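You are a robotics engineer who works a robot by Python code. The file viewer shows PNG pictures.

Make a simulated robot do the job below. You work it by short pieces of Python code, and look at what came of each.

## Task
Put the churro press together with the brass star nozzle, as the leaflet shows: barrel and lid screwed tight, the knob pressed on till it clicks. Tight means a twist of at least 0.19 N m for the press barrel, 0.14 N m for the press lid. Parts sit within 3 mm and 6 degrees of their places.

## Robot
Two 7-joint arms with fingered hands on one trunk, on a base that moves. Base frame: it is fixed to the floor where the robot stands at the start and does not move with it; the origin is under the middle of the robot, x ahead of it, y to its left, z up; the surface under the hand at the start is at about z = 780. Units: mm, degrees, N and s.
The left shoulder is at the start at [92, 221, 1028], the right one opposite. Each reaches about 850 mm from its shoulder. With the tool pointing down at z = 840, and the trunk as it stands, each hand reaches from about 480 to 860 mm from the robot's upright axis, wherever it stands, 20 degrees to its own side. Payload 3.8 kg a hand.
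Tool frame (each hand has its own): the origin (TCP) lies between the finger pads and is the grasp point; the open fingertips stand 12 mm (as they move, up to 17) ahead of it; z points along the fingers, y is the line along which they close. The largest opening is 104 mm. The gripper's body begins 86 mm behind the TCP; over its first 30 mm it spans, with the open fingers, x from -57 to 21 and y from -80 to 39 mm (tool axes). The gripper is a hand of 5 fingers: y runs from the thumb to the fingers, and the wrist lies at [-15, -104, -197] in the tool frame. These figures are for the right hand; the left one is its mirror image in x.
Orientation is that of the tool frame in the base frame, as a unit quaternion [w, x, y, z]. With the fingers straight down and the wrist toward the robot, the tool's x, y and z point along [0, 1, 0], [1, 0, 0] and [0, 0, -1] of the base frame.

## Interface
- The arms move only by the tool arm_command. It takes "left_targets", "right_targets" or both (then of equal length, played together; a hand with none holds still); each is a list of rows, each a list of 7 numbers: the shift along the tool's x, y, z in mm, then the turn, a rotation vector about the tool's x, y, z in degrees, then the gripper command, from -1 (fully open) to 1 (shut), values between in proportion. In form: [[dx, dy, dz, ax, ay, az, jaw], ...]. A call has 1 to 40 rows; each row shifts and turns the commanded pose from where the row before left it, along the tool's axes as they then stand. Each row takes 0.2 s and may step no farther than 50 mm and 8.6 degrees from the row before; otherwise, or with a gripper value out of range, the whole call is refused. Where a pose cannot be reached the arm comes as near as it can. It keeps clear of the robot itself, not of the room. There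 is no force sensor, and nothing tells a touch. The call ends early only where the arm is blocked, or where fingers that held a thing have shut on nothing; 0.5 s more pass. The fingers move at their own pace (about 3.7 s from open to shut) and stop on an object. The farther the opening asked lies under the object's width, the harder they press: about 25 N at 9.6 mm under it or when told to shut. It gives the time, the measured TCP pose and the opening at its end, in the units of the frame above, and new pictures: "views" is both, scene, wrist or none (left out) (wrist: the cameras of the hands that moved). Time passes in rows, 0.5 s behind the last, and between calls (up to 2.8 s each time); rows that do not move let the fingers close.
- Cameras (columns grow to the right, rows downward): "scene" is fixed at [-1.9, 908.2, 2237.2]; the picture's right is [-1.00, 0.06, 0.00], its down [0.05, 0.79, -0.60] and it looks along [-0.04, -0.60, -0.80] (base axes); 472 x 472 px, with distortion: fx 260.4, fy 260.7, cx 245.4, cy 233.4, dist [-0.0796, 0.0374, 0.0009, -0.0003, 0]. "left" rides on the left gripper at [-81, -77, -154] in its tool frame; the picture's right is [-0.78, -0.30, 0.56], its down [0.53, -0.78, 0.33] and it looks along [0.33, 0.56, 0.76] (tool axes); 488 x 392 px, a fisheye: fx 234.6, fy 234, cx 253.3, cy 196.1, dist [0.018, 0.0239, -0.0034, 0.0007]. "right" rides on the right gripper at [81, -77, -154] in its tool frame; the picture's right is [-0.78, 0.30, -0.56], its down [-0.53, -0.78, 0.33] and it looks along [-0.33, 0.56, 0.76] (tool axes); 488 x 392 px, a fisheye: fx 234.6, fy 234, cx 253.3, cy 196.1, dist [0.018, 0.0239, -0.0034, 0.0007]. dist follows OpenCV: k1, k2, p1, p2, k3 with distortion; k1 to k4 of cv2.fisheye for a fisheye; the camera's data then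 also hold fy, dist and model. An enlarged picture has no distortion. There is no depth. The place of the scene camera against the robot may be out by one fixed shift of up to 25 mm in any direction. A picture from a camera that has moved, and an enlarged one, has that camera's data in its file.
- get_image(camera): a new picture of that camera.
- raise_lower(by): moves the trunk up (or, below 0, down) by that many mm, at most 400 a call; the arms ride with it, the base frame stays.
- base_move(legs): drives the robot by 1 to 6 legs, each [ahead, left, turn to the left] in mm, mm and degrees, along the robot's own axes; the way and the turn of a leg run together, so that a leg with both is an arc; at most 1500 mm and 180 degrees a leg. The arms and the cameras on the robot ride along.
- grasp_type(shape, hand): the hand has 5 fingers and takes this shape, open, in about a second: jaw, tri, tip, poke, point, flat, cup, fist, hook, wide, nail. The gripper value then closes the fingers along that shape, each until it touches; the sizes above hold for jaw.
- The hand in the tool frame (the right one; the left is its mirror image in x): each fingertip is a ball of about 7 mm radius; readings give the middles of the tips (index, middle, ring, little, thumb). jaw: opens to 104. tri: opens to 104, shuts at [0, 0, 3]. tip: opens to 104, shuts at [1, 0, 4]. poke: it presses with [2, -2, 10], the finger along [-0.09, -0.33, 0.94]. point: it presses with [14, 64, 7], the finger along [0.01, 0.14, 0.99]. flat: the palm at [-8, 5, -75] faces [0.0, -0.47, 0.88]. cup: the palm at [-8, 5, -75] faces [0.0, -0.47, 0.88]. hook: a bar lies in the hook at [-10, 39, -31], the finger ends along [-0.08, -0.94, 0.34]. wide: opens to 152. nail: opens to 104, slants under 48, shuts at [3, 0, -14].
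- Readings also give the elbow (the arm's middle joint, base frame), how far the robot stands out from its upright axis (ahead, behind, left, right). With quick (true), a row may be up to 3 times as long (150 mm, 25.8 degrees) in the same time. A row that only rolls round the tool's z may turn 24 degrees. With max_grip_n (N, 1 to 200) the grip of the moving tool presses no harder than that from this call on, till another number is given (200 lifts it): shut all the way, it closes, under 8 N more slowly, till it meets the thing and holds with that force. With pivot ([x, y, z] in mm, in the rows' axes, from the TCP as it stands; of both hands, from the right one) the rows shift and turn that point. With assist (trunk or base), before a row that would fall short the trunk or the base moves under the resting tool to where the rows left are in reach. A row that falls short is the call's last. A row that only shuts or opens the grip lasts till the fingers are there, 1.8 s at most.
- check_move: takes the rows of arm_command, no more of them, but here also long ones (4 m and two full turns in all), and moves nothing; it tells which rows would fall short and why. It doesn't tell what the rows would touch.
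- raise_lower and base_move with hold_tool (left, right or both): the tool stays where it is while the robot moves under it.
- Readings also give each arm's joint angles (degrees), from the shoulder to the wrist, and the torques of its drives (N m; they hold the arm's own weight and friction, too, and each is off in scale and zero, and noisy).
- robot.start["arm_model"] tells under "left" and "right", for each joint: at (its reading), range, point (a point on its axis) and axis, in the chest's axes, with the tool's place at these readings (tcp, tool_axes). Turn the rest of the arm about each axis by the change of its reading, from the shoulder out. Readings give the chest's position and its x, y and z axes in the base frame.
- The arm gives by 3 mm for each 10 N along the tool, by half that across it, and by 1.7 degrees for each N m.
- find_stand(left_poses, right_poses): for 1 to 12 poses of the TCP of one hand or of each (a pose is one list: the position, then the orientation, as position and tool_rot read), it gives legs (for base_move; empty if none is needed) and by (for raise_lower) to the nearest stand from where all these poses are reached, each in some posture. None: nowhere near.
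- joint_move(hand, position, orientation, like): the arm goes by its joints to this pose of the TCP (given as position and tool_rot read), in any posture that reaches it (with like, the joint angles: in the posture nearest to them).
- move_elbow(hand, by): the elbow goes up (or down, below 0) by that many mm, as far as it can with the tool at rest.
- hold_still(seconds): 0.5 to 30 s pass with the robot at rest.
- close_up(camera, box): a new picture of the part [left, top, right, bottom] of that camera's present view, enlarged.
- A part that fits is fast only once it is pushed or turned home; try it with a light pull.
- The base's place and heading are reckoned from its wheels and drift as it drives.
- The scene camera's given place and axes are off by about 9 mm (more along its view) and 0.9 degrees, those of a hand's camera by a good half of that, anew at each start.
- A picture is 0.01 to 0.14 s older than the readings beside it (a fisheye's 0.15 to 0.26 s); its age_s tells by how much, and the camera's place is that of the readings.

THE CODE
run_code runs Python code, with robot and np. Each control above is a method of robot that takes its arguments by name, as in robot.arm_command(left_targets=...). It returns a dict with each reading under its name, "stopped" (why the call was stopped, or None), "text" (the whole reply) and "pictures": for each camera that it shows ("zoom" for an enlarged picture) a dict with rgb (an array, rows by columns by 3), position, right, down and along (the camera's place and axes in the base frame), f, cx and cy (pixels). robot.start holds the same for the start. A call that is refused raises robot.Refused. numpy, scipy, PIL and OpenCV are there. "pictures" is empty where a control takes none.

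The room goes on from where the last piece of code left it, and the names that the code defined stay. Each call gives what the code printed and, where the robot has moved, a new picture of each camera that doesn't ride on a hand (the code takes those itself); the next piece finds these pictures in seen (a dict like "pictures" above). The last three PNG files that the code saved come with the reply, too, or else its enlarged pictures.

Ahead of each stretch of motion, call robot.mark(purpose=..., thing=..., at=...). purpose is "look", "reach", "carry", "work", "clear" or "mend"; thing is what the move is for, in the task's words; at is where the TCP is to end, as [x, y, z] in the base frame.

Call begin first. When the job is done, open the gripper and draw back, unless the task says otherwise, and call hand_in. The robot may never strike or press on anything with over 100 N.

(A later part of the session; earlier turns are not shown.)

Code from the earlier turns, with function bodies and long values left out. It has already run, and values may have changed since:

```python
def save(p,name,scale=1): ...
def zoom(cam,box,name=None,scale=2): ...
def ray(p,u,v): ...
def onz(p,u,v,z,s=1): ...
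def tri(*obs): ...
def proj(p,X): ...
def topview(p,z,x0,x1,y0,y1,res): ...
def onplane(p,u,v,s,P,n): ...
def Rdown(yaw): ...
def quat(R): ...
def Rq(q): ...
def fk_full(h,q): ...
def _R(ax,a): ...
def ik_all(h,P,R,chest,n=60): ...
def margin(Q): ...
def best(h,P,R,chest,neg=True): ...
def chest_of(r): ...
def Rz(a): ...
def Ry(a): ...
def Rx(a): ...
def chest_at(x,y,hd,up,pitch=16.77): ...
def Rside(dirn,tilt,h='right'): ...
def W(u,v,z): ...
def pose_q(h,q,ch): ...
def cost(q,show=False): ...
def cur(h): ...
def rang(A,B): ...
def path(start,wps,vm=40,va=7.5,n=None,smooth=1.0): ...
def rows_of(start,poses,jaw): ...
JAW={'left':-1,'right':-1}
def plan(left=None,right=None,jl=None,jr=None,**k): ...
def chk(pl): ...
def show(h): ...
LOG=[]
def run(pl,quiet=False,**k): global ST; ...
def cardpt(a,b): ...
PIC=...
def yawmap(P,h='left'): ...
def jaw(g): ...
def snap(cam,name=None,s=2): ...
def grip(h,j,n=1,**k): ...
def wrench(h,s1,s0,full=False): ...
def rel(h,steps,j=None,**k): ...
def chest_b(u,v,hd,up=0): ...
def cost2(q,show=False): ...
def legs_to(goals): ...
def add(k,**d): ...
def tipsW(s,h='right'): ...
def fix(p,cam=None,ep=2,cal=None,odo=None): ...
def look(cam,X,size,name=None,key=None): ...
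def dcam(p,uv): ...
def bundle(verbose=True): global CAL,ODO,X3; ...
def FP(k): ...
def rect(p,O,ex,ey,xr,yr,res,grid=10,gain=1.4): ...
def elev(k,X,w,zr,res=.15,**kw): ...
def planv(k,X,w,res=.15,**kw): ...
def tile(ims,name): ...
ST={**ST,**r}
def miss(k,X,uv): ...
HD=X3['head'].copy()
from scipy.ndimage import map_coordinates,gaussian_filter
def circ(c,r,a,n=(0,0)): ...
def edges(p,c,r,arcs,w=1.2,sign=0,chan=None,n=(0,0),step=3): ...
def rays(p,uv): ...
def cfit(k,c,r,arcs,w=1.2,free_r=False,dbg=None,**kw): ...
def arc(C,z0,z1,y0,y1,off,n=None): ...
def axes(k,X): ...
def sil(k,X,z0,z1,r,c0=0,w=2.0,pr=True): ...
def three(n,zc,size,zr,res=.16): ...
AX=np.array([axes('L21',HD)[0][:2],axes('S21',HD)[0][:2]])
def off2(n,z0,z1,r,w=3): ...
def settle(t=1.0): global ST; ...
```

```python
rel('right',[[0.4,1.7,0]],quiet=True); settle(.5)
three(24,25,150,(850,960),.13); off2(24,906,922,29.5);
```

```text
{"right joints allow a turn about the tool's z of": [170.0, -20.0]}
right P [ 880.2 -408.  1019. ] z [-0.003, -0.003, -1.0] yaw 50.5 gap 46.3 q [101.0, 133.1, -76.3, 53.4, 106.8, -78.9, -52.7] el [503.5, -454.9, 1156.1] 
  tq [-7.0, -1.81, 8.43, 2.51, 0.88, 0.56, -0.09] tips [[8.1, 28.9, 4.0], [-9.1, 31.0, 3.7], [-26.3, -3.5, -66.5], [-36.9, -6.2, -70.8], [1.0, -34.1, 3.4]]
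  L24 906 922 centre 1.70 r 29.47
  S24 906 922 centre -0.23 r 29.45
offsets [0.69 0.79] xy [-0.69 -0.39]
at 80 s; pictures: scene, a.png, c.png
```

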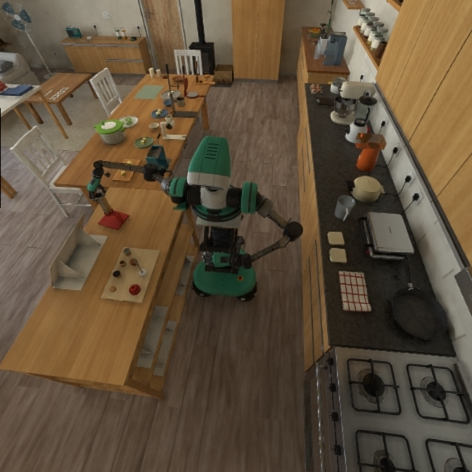

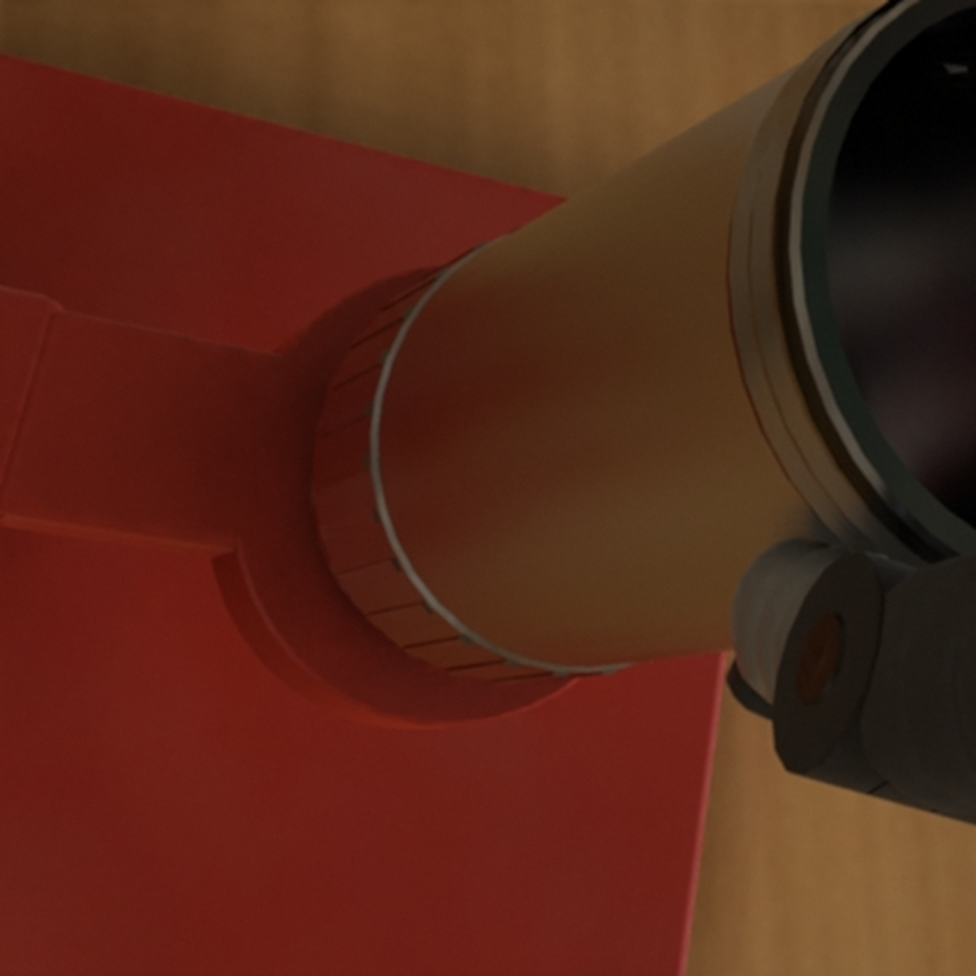

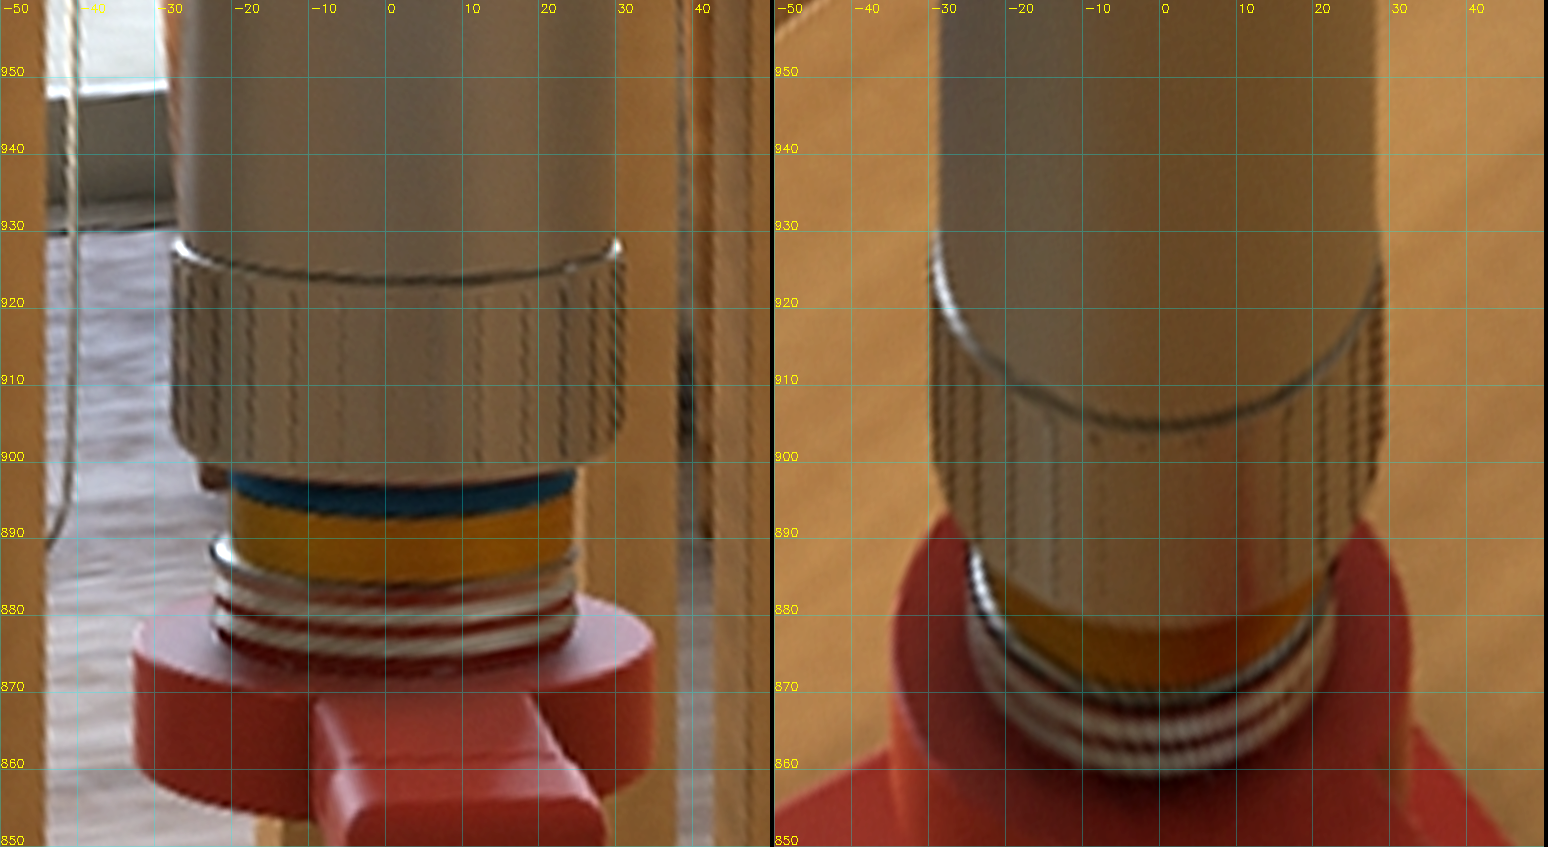

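```python
REF=ST
rel('right',[[0.3,0,-3],[0,0,-4],[0,0,-4],[0,0,-4],[0,0,-3.5]],quiet=True); settle(.5)
print('F',wrench('right',ST,REF))
three(25,25,150,(850,960),.13); off2(25,890,904,29.5);
```

```text
{"right joints allow a turn about the tool's z of": [170.0, -20.0]}
right P [ 880.4 -408.1 1002.1] z [-0.005, -0.007, -1.0] yaw 50.4 gap 46.4 q [103.2, 133.5, -78.8, 54.2, 106.3, -77.3, -53.1] el [503.5, -456.9, 1147.4] 
  tq [-7.03, -2.38, 7.63, 3.06, 1.06, 0.0, -0.03] tips [[8.1, 28.9, 4.0], [-9.1, 31.0, 3.7], [-26.3, -3.5, -66.5], [-36.9, -6.2, -70.8], [0.3, -32.4, 2.9]]
F [-2.02  1.62 -1.81]
  L25 890 904 centre 1.31 r 29.44
  S25 890 904 centre -0.96 r 29.44
offsets [ 0.33 -0.24] xy [ 0.88 -0.9 ]
at 81 s; pictures: scene, a.png, c.png
```

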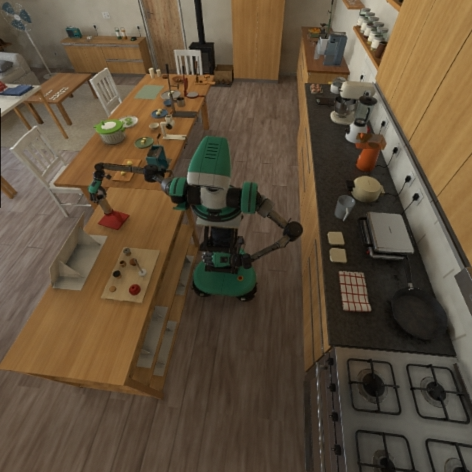

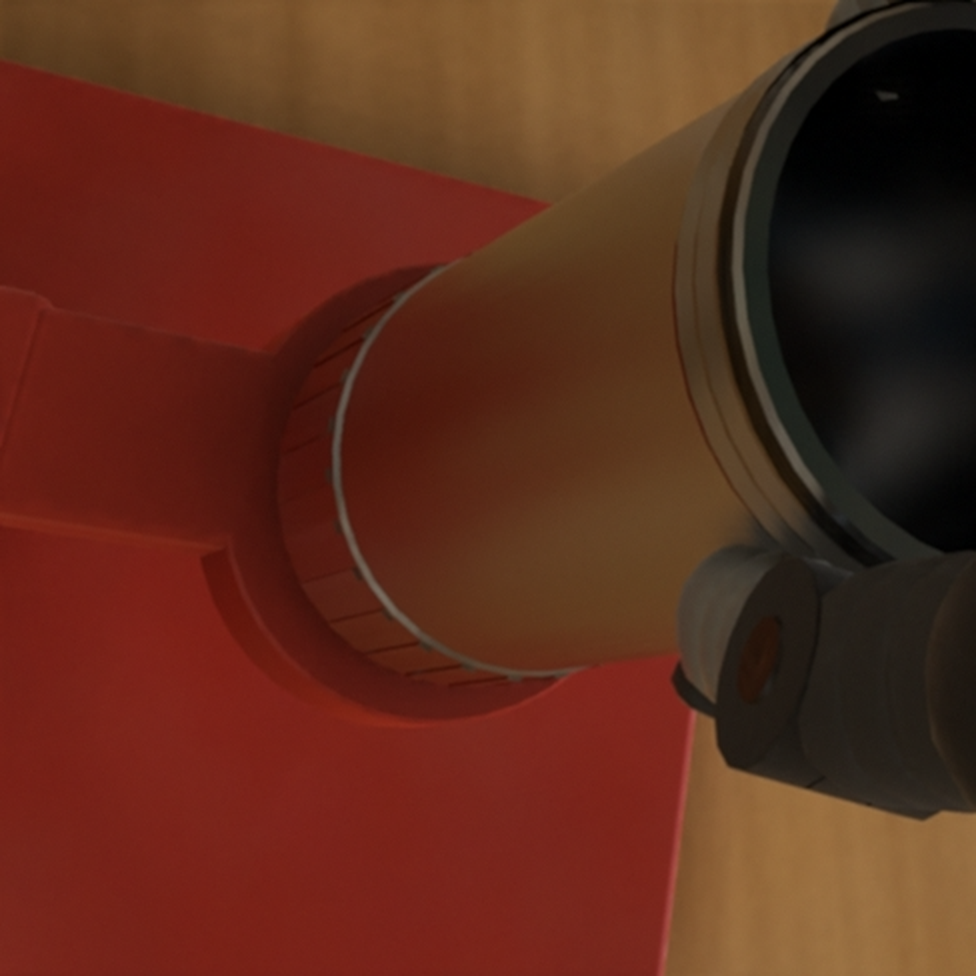

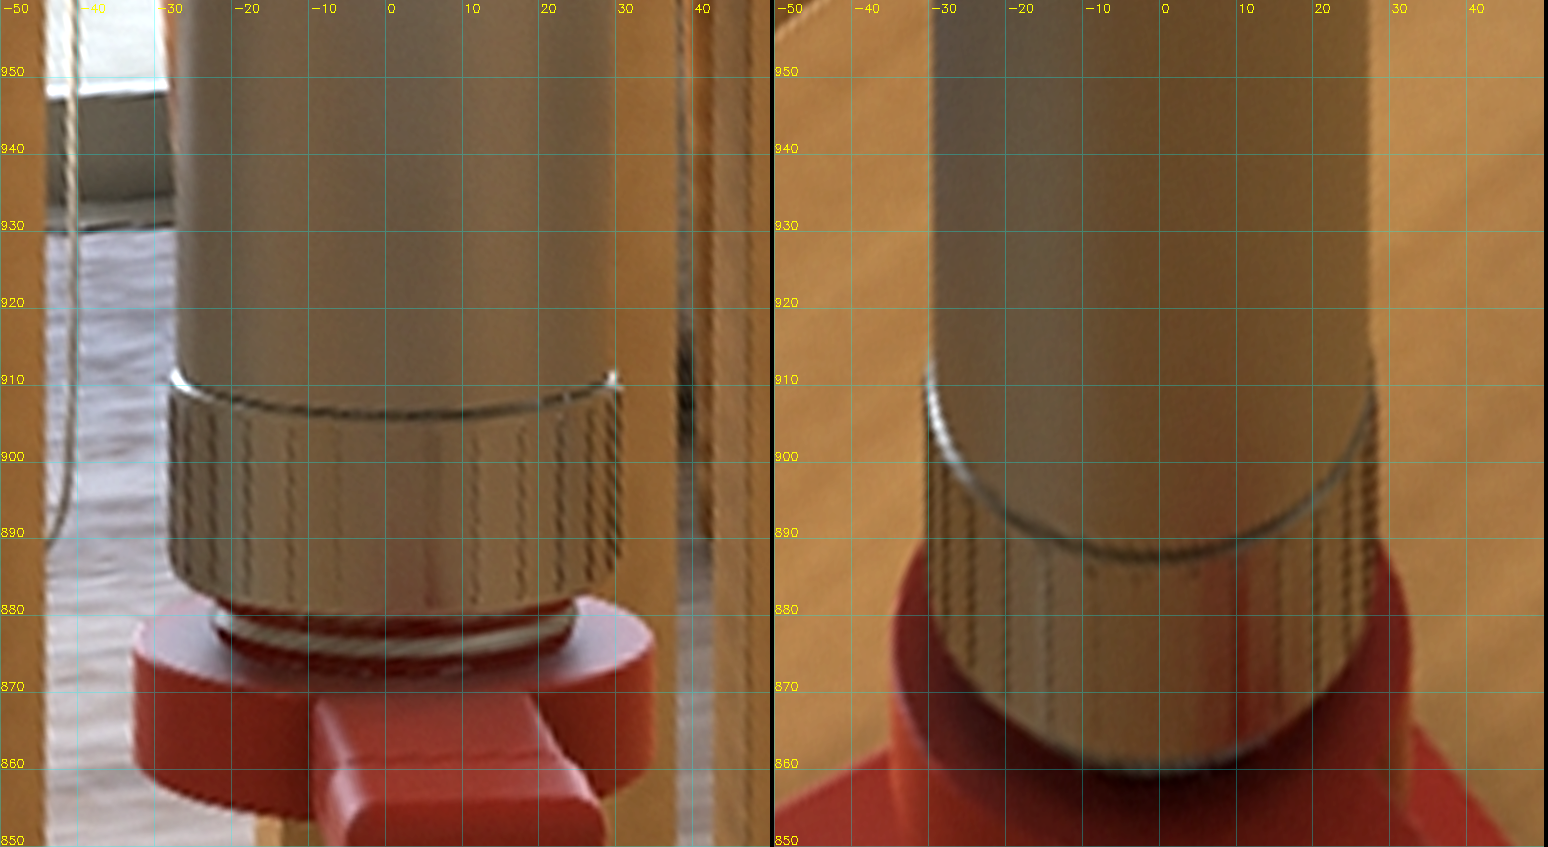

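```python
rel('right',[[0,0,-1.5],[0,0,-1.3]],quiet=True); settle(.5)
print('F',wrench('right',ST,REF))
three(26,25,150,(850,960),.13); off2(26,890,902,29.5)
look('right',HD+[0,0,70],190,None,'R26a'); P,R=cur('right')
tile([planv('R26a',[*P[:2],P[2]+18],42,.1,gain=1.8),planv('R26a',[*P[:2],876],42,.1,gain=1.8)],'b.png')
```

```text
{"right joints allow a turn about the tool's z of": [170.0, -20.0]}
right P [ 880.2 -408.  1001.6] z [0.001, -0.003, -1.0] yaw 50.4 gap 46.4 q [103.4, 133.5, -79.0, 54.0, 106.2, -77.2, -53.3] el [504.4, -458.0, 1150.2] 
  tq [-6.61, -1.82, 5.32, 2.58, 0.53, -0.46, -0.1] tips [[8.1, 28.9, 4.0], [-9.1, 31.0, 3.7], [-26.3, -3.5, -66.5], [-36.9, -6.2, -70.8], [0.3, -32.4, 2.9]]
F [-2.63  1.64 -7.94]
  L26 890 902 centre 1.11 r 29.48
  S26 890 902 centre -0.96 r 29.45
offsets [ 0.37 -0.11] xy [ 0.68 -0.83]
at 83 s; pictures: scene, a.png, c.png, b.png
```

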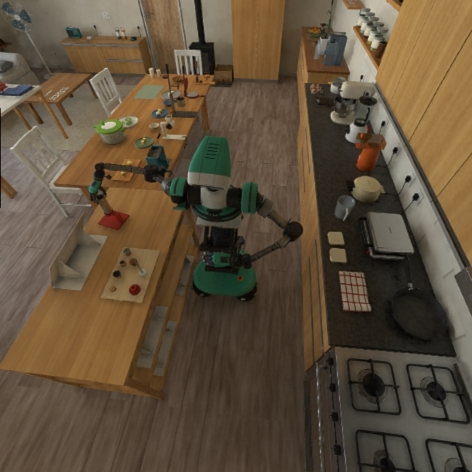

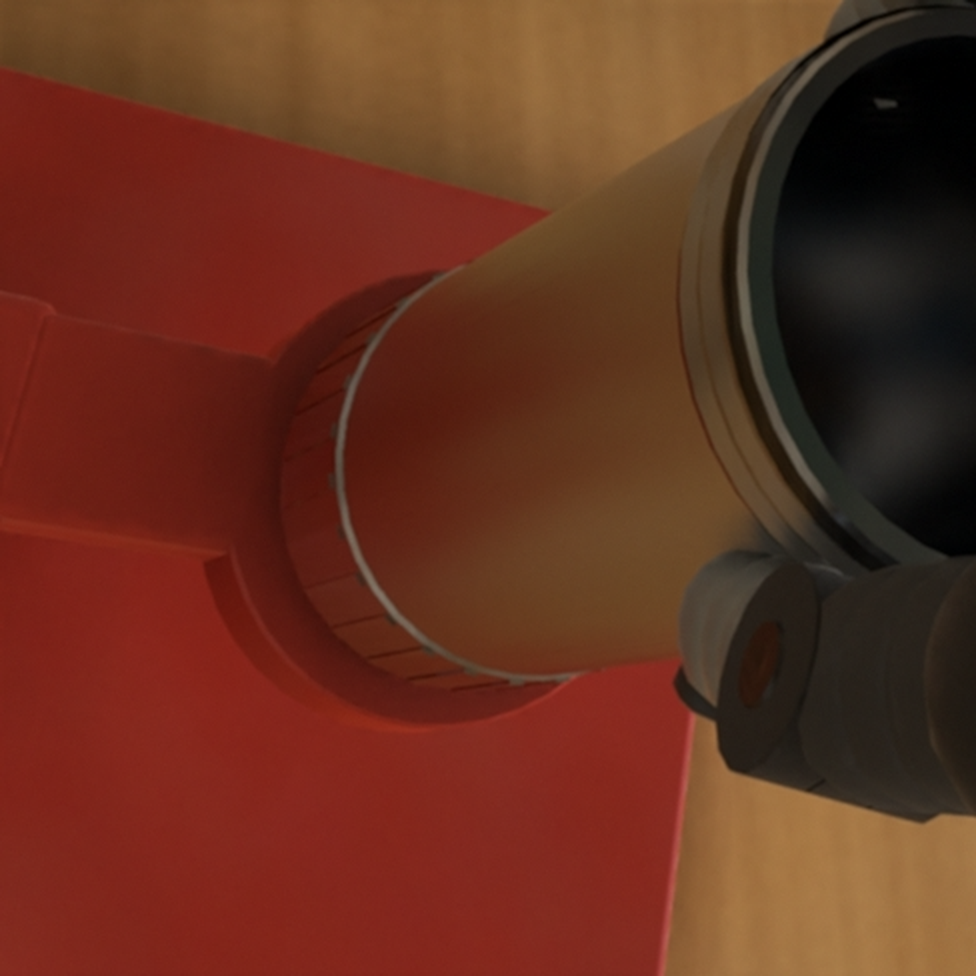

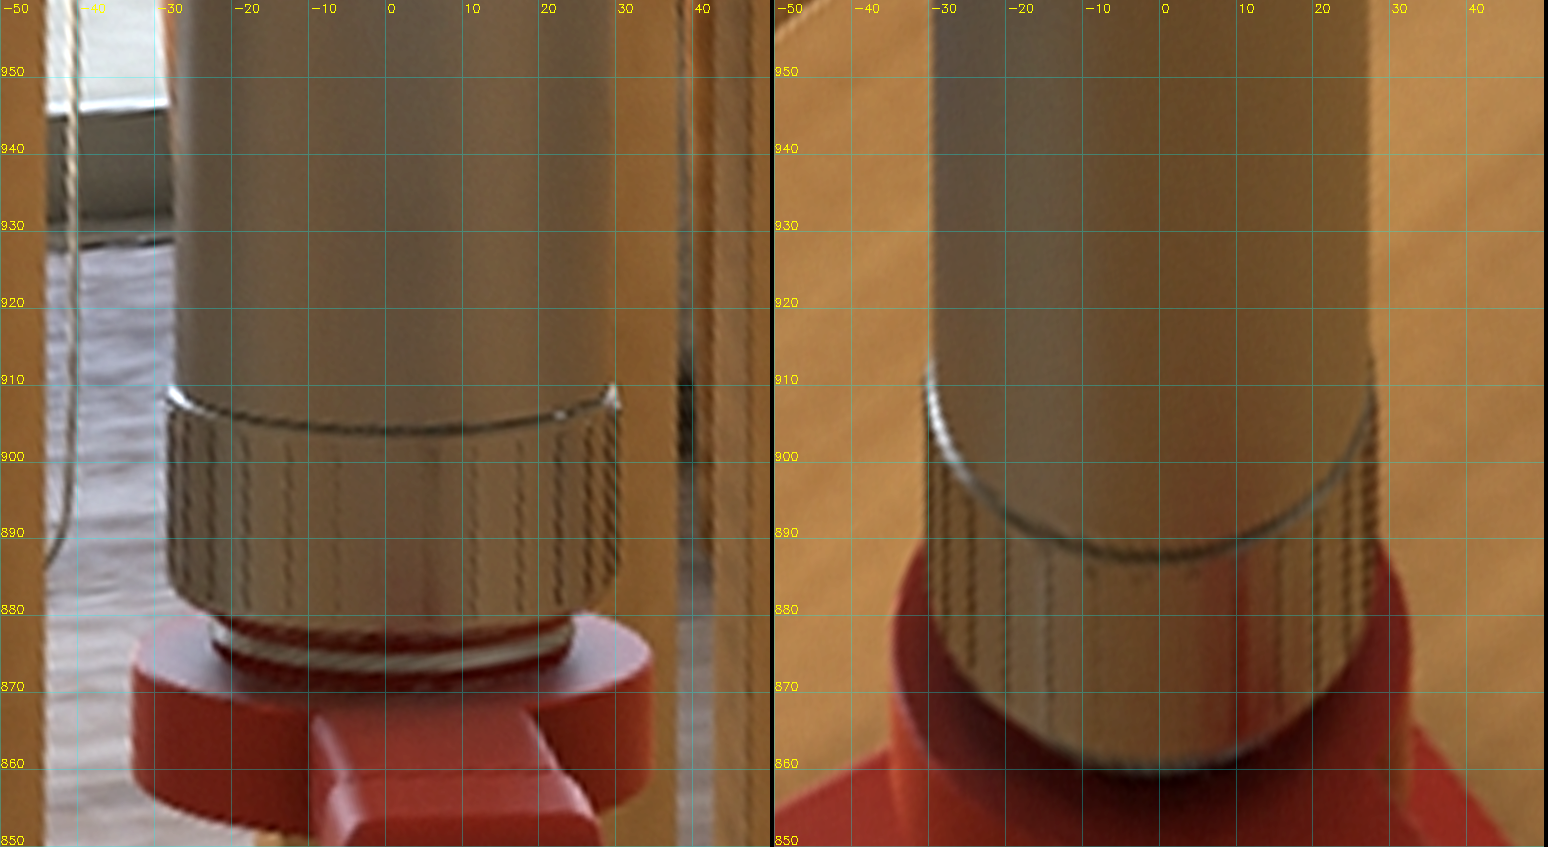

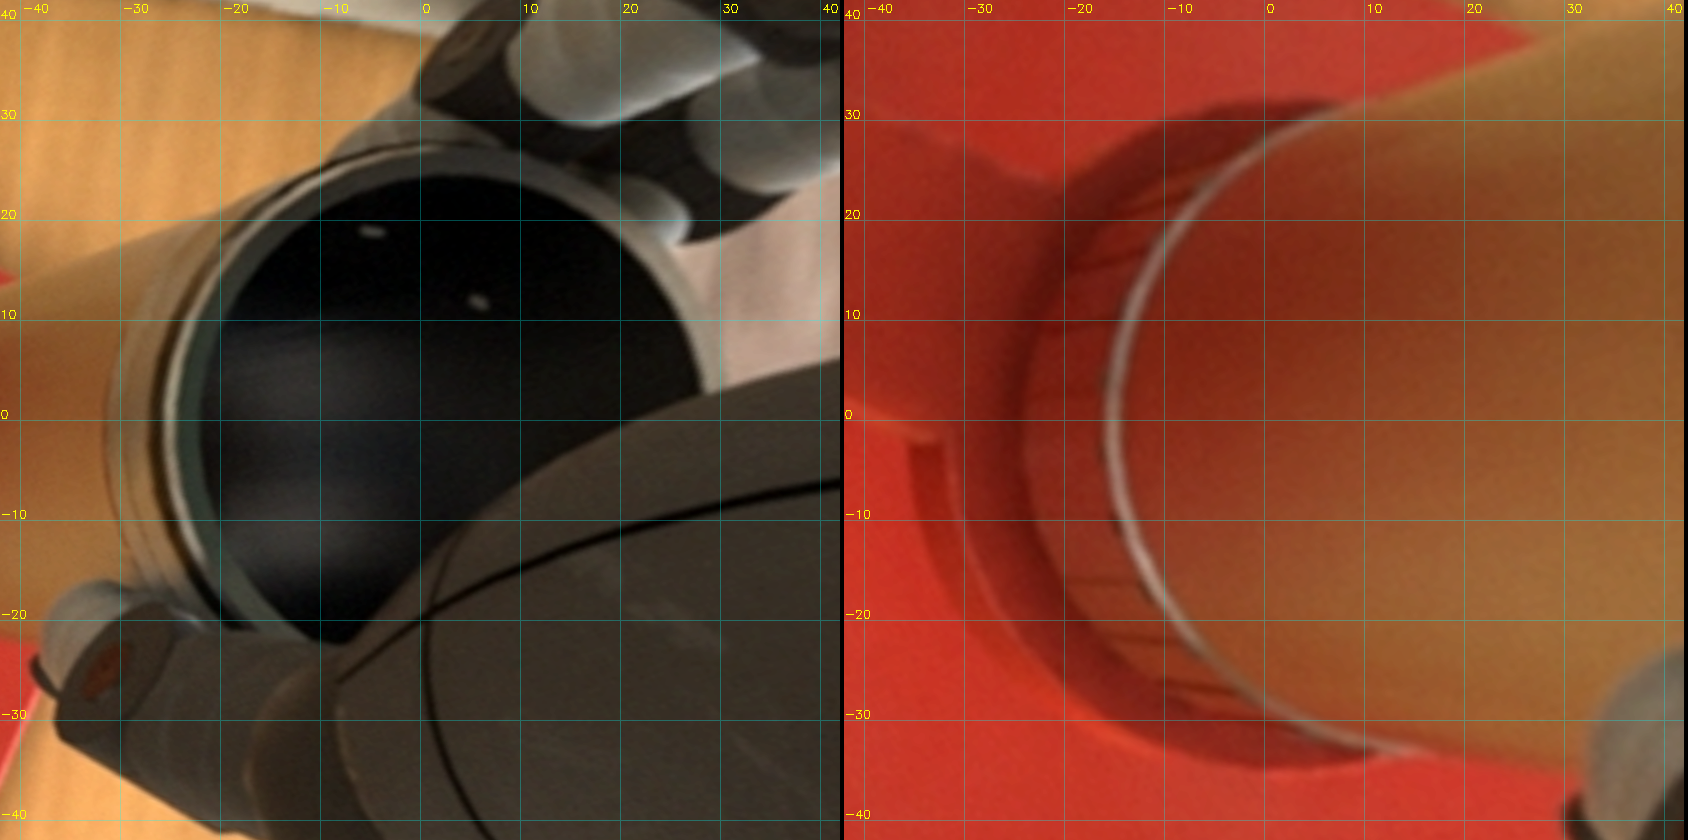

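```python
PV=[-2.6,1.0,0]
def turn(deg,dz=0,j=None,step=8,pv=None,**k):
    n=int(np.ceil(abs(deg)/step)); j=JAW['right'] if j is None else j
    return run({'right_targets':[[0,0,dz/n,0,0,deg/n,j]]*n},pivot=pv or PV,quiet=True,**k)
robot.mark(purpose='work',thing='press barrel',at=cur('right')[0].round().tolist())
turn(72,0.6); settle(.5)
three(27,25,150,(850,960),.13); off2(27,890,902,29.5);
```

```text
{"right joints allow a turn about the tool's z of": [100.0, -90.0]}
right P [ 882.3 -408.3  999.8] z [0.006, -0.001, -1.0] yaw -21.6 gap 47.0 q [83.9, 143.0, -86.6, 86.4, 72.1, -60.6, 52.4] el [466.5, -479.9, 1215.8] 
  tq [-5.75, 0.54, 7.62, 1.54, 0.62, 0.18, -0.08] tips [[8.4, 29.9, 4.1], [-9.1, 31.0, 3.7], [-26.3, -3.5, -66.5], [-36.9, -6.2, -70.8], [0.8, -33.3, 2.6]]
  L27 890 902 centre -0.36 r 28.14
  S27 890 902 centre -1.05 r 29.44
offsets [-1.01 -0.21] xy [-0.85  1.66]
at 85 s; pictures: scene, a.png, c.png
```

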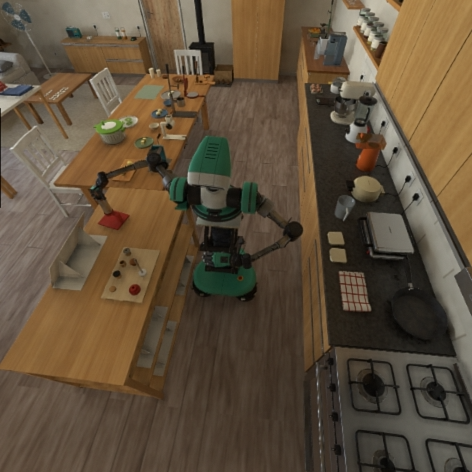

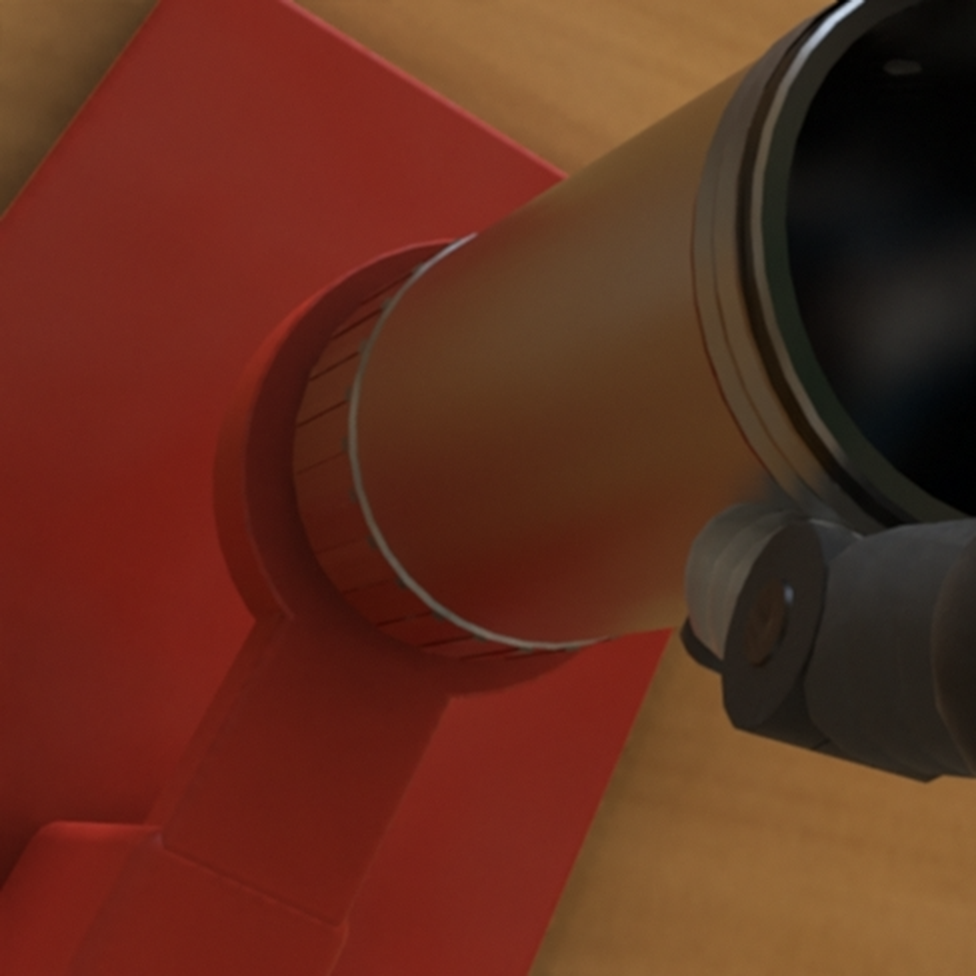

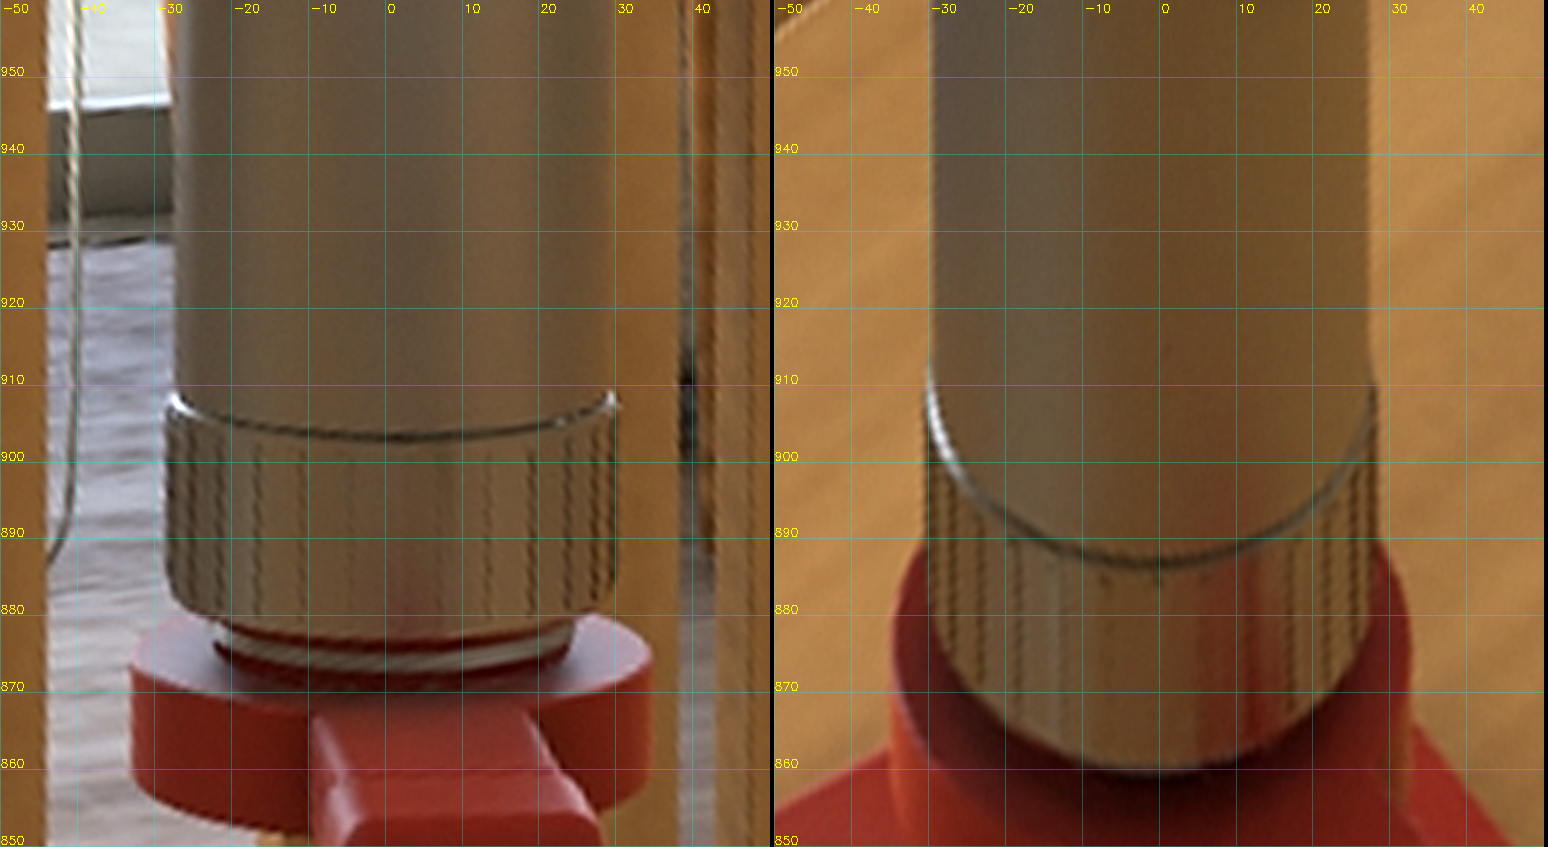

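```python
def prof(k,z0,z1,x0=-4,x1=2,chan=(1,1,1)):
    p=FP(k); ex,_=axes(k,HD); t=np.arange(x0,x1,.25); zs=np.arange(z0,z1,.02)
    P=np.array([*HD[:2],0.])+t[None,:,None]*ex+zs[:,None,None]*np.array([0,0,1.]); uv=proj(p,P.reshape(-1,3))
    return zs,gaussian_filter(map_coordinates(p['rgb'].astype(float)@np.array(chan,float),[uv[:,1],uv[:,0]],order=3).reshape(len(zs),len(t)).mean(1),10)
def collar(k): zs,v=prof(k,875,892); return zs[v.argmin()]
print([round(collar('S%d'%n),2) for n in (25,26,27)])
turn(83,1.0); settle(.5)
three(28,25,150,(850,960),.13); print(collar('S28'))
```

```text
[np.float64(887.66), np.float64(887.68), np.float64(886.76)]
{"right joints allow a turn about the tool's z of": [10.0, -170.0]}
right P [ 883.8 -412.7  998.9] z [0.002, -0.0, -1.0] yaw -104.7 gap 47.0 q [71.8, 112.0, -78.7, 47.1, 72.2, -104.9, 115.8] el [572.0, -361.3, 1204.1] 
  tq [-0.97, 4.94, 5.48, 0.43, 0.28, 0.15, -0.11] tips [[8.8, 30.3, 4.2], [-9.1, 31.0, 3.7], [-26.3, -3.5, -66.5], [-36.9, -6.2, -70.8], [0.1, -32.8, 3.2]]
885.8799999999901
at 88 s; pictures: scene, a.png, c.png
```

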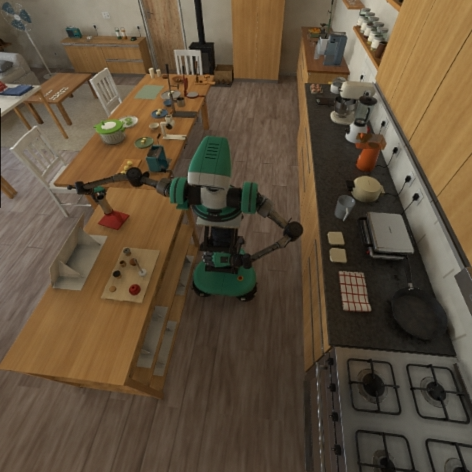

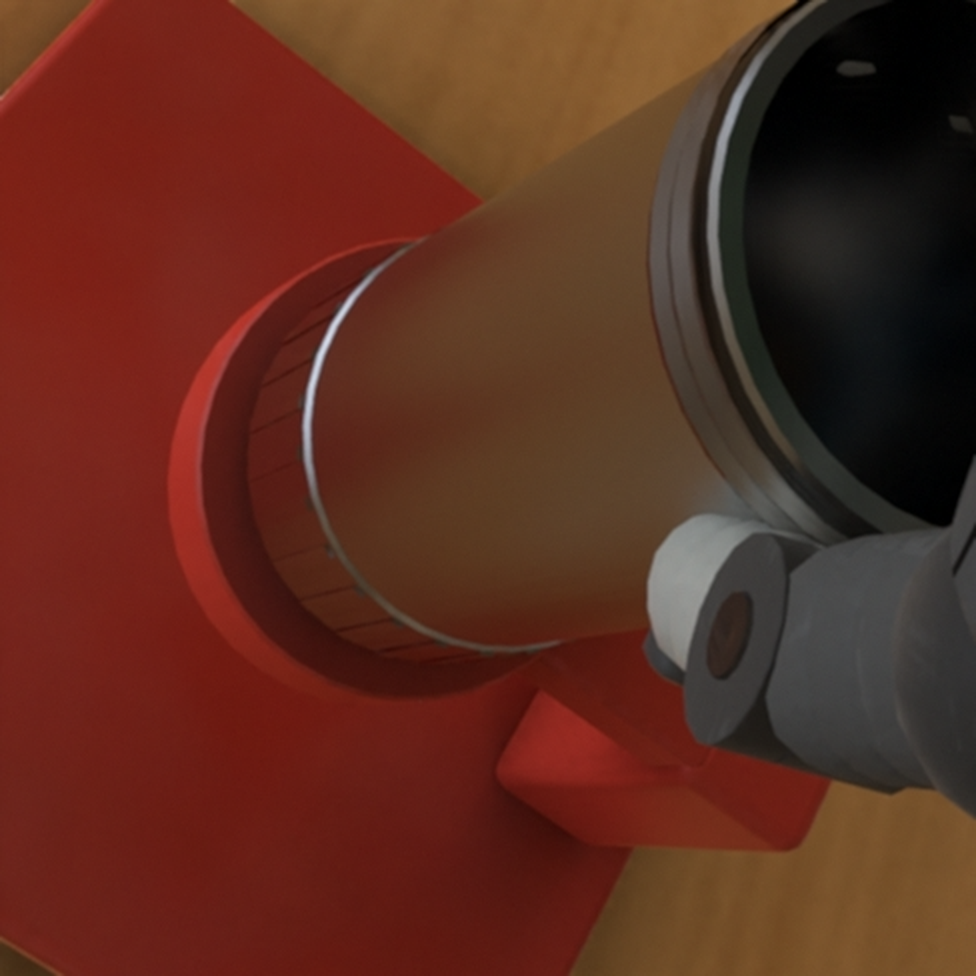

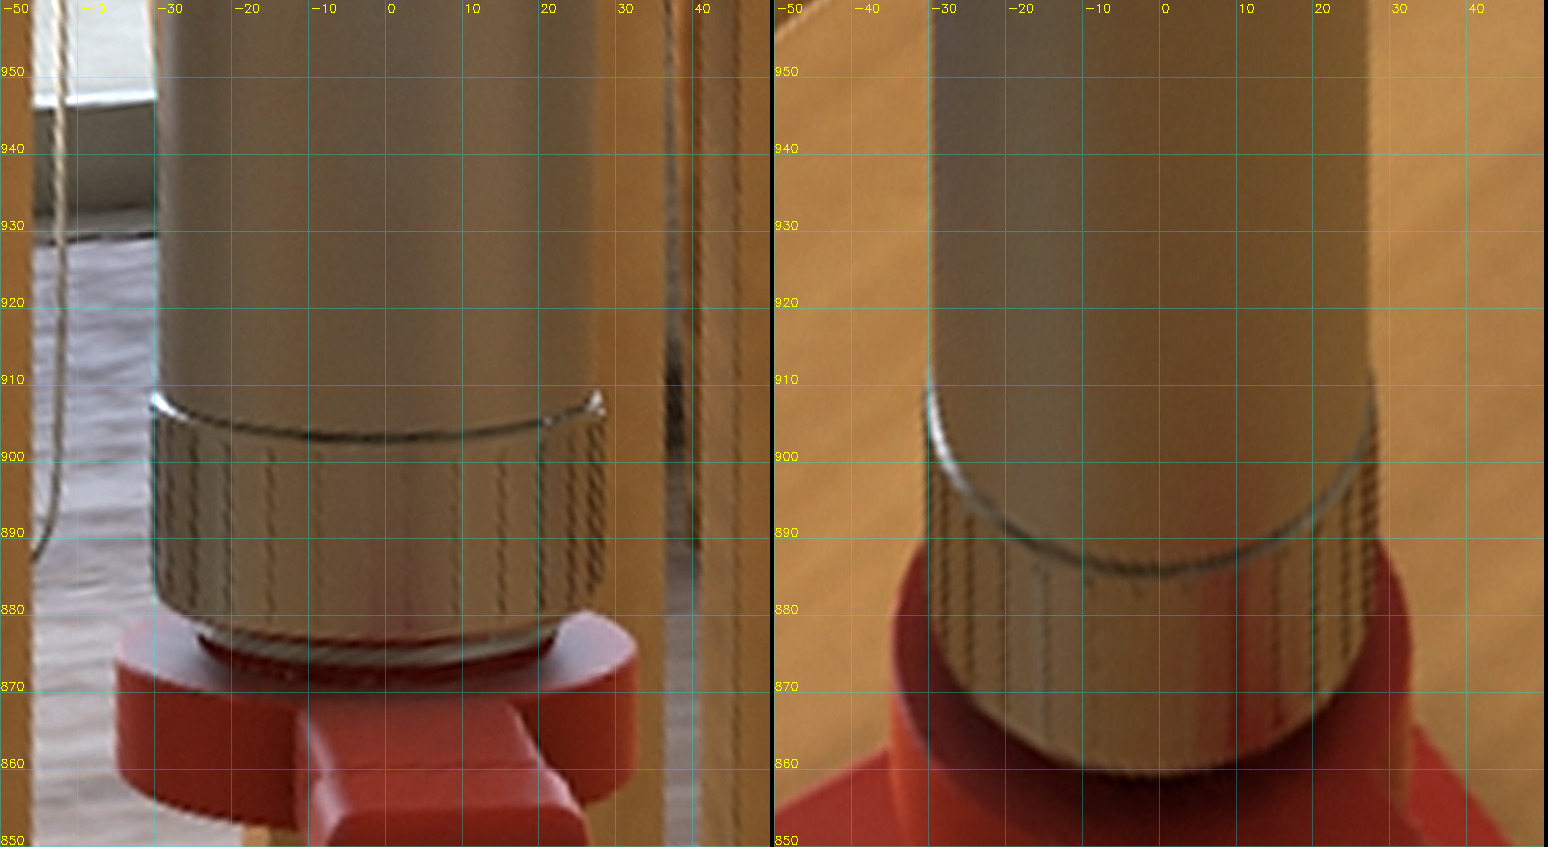

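```python
run({'right_targets':[[0,0,-2,0,0,0,jaw(70)],[0,0,0,0,0,0,jaw(71)]]})
if ST['right_finger_gap']>66:
    run({'right_targets':[[-1.8,0.6,0,0,0,-8,JAW['right']]]+[[0,0,0,0,0,-a,JAW['right']] for a in (16,20,20,20,20,20,20,11)]}); settle(.5)
    look('right',HD+[0,0,70],190,'a.png','R29a'); P,R=cur('right'); look('left',HD+[0,0,70],240,None,'L29'); look('scene',HD+[0,0,25],165,None,'S29'); print(collar('S29'))
    tile([planv('R29a',[*P[:2],1018],42,.1,gain=1.8),elev('L29',HD,60,(860,1070),.25)],'b.png')
```

```text
right P [ 885.3 -409.2  998.3] z [0.002, 0.002, -1.0] yaw -104.6 gap 71.7 q [71.8, 111.9, -78.8, 47.0, 72.3, -104.8, 115.8] el [572.9, -362.3, 1202.2] 
  tq [-1.9, 8.1, 5.19, -0.89, -0.62, -0.35, -0.1] tips [[8.8, 43.4, 3.7], [-8.4, 41.9, 4.2], [-25.4, -6.5, -57.3], [-36.1, -7.8, -62.1], [-1.1, -44.3, 3.6]]
{"right joints allow a turn about the tool's z of": [10.0, -170.0]}
right P [ 883.5 -408.4  998.2] z [0.001, 0.002, -1.0] yaw 50.6 gap 70.3 q [102.9, 132.9, -79.8, 52.5, 107.9, -76.7, -54.6] el [502.9, -456.9, 1152.5] 
  tq [-7.19, -1.98, 7.18, 2.23, 0.7, 0.3, -0.15] tips [[8.8, 43.4, 3.7], [-8.4, 41.9, 4.2], [-25.4, -6.4, -56.0], [-36.1, -7.8, -62.1], [-0.4, -43.1, 2.1]]
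{"right joints allow a turn about the tool's z of": [170.0, -20.0]}
right P [ 883.3 -408.4  998.3] z [-0.001, 0.003, -1.0] yaw 50.5 gap 70.3 q [102.8, 132.9, -79.8, 52.6, 107.8, -76.6, -54.3] el [502.9, -456.9, 1152.5] 
  tq [-7.16, -1.39, 7.19, 2.36, 0.61, 0.45, -0.08] tips [[8.8, 43.4, 3.7], [-8.4, 41.9, 4.2], [-25.4, -6.4, -56.0], [-36.1, -7.8, -62.1], [-0.4, -43.1, 2.1]]
885.9199999999901
at 93 s; pictures: scene, a.png, b.png
```

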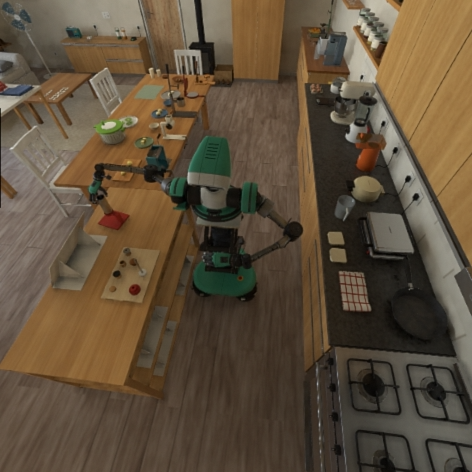

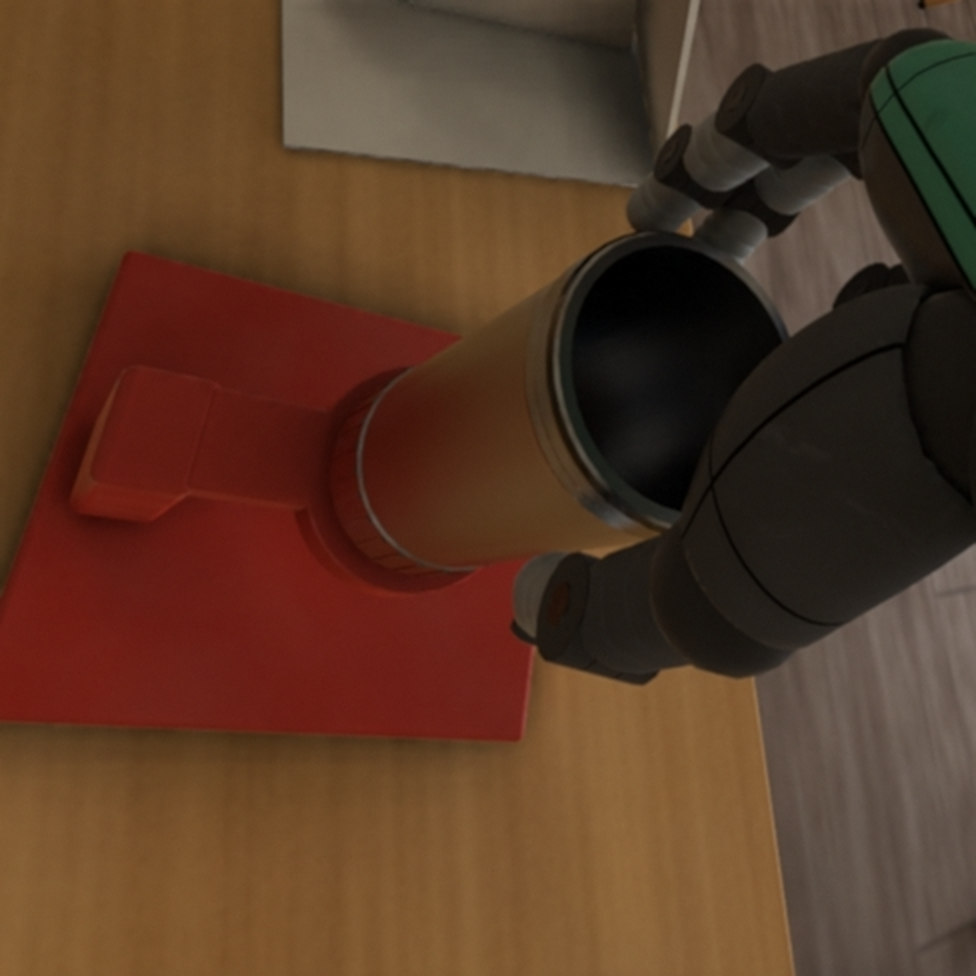

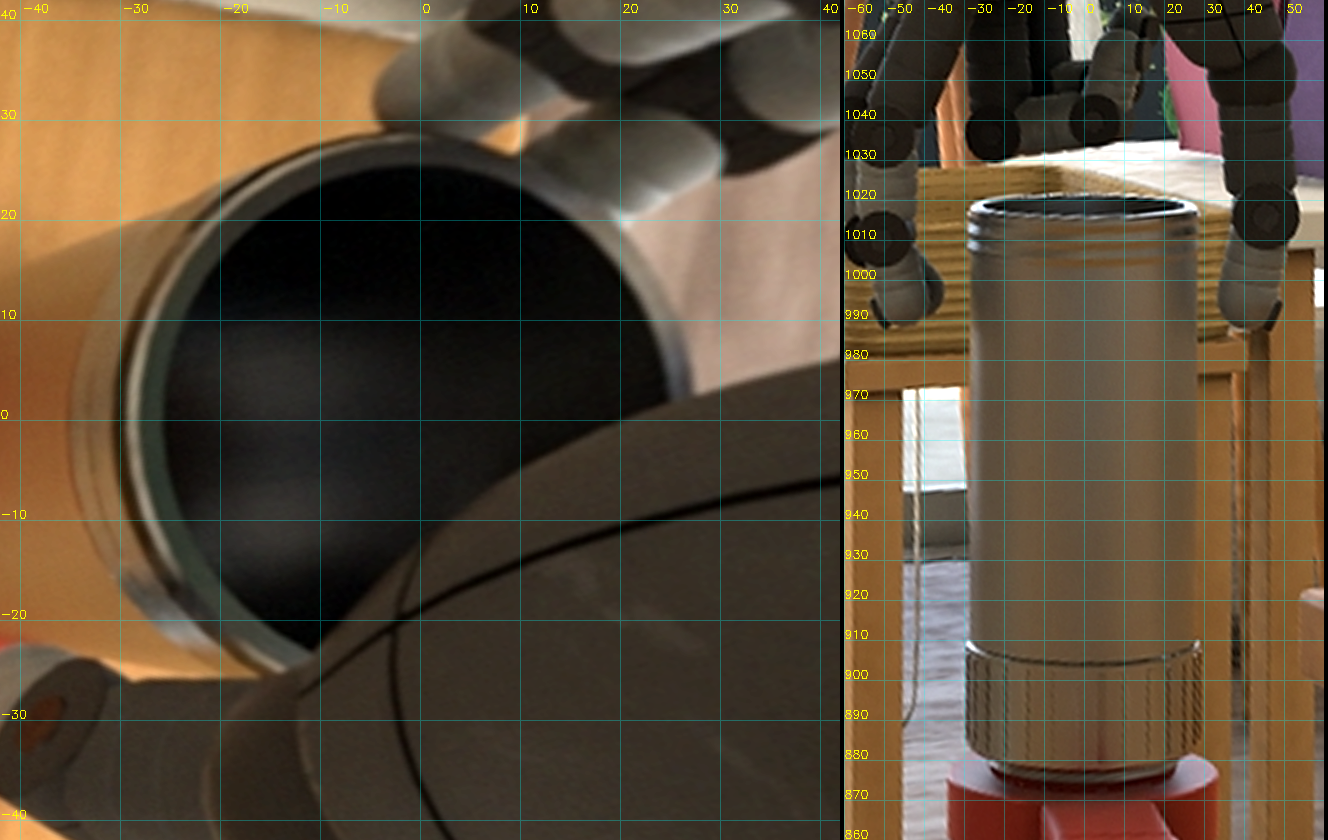

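```python
def roll(deg,step=15,pitch=4,**k):
    n=int(np.ceil(abs(deg)/step))
    if step>8.6: return run({'right_targets':[[0,0,0,0,0,deg/n,JAW['right']]]*n},quiet=True,**k)
    return run({'right_targets':[[0,0,deg/n/360*pitch,0,0,deg/n,JAW['right']]]*n},quiet=True,**k)
grip('right',1); REF=ST
look('right',HD+[0,0,25],120,'b.png','R30')
roll(112,8); settle(.5)
three(31,25,150,(850,960),.13); c=collar('S31'); print(c,(885.9-c)*90)
if (885.9-c)*90>100:
    roll(43,8); settle(.5); three(32,25,150,(850,960),.13); c=collar('S32'); print(c,(885.9-c)*90)
```

```text
right P [ 883.4 -410.1  998. ] z [-0.004, 0.001, -1.0] yaw 50.5 gap 48.3 q [102.8, 133.0, -79.9, 52.7, 107.8, -76.6, -54.2] el [502.9, -456.9, 1152.5] 
  tq [-6.89, -2.36, 7.92, 2.06, 0.77, 0.72, -0.13] tips [[9.4, 29.8, 3.8], [-8.9, 29.6, 3.7], [-25.7, -7.5, -59.4], [-35.7, -7.7, -66.6], [0.8, -34.0, 2.9]]
{"right joints allow a turn about the tool's z of": [170.0, -20.0]}
{"right joints allow a turn about the tool's z of": [60.0, -130.0]}
right P [ 883.5 -411.   996.8] z [-0.0, -0.006, -1.0] yaw -61.8 gap 46.8 q [73.9, 131.7, -84.5, 78.4, 69.7, -81.3, 92.5] el [513.0, -436.9, 1232.9] 
  tq [-3.68, 4.13, 9.83, -0.31, -0.44, 0.76, 0.03] tips [[8.0, 30.5, 4.1], [-9.5, 30.2, 3.9], [-25.7, -4.2, -65.6], [-37.1, -4.9, -71.1], [0.8, -34.0, 2.9]]
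884.6199999999913 115.2000000007854
{"right joints allow a turn about the tool's z of": [10.0, -170.0]}
right P [ 883.5 -411.2  996.7] z [0.005, -0.005, -1.0] yaw -104.9 gap 46.2 q [69.5, 112.9, -79.2, 48.8, 74.7, -103.9, 117.3] el [570.8, -361.4, 1208.6] 
  tq [-1.06, 7.23, 7.4, -0.36, -0.48, 0.78, 0.03] tips [[9.0, 30.2, 4.2], [-9.6, 30.7, 3.5], [-25.7, -4.2, -65.6], [-37.1, -4.9, -71.1], [-0.1, -33.5, 3.1]]
884.0999999999917 162.00000000074283
at 100 s; pictures: scene, b.png, a.png, c.png
```

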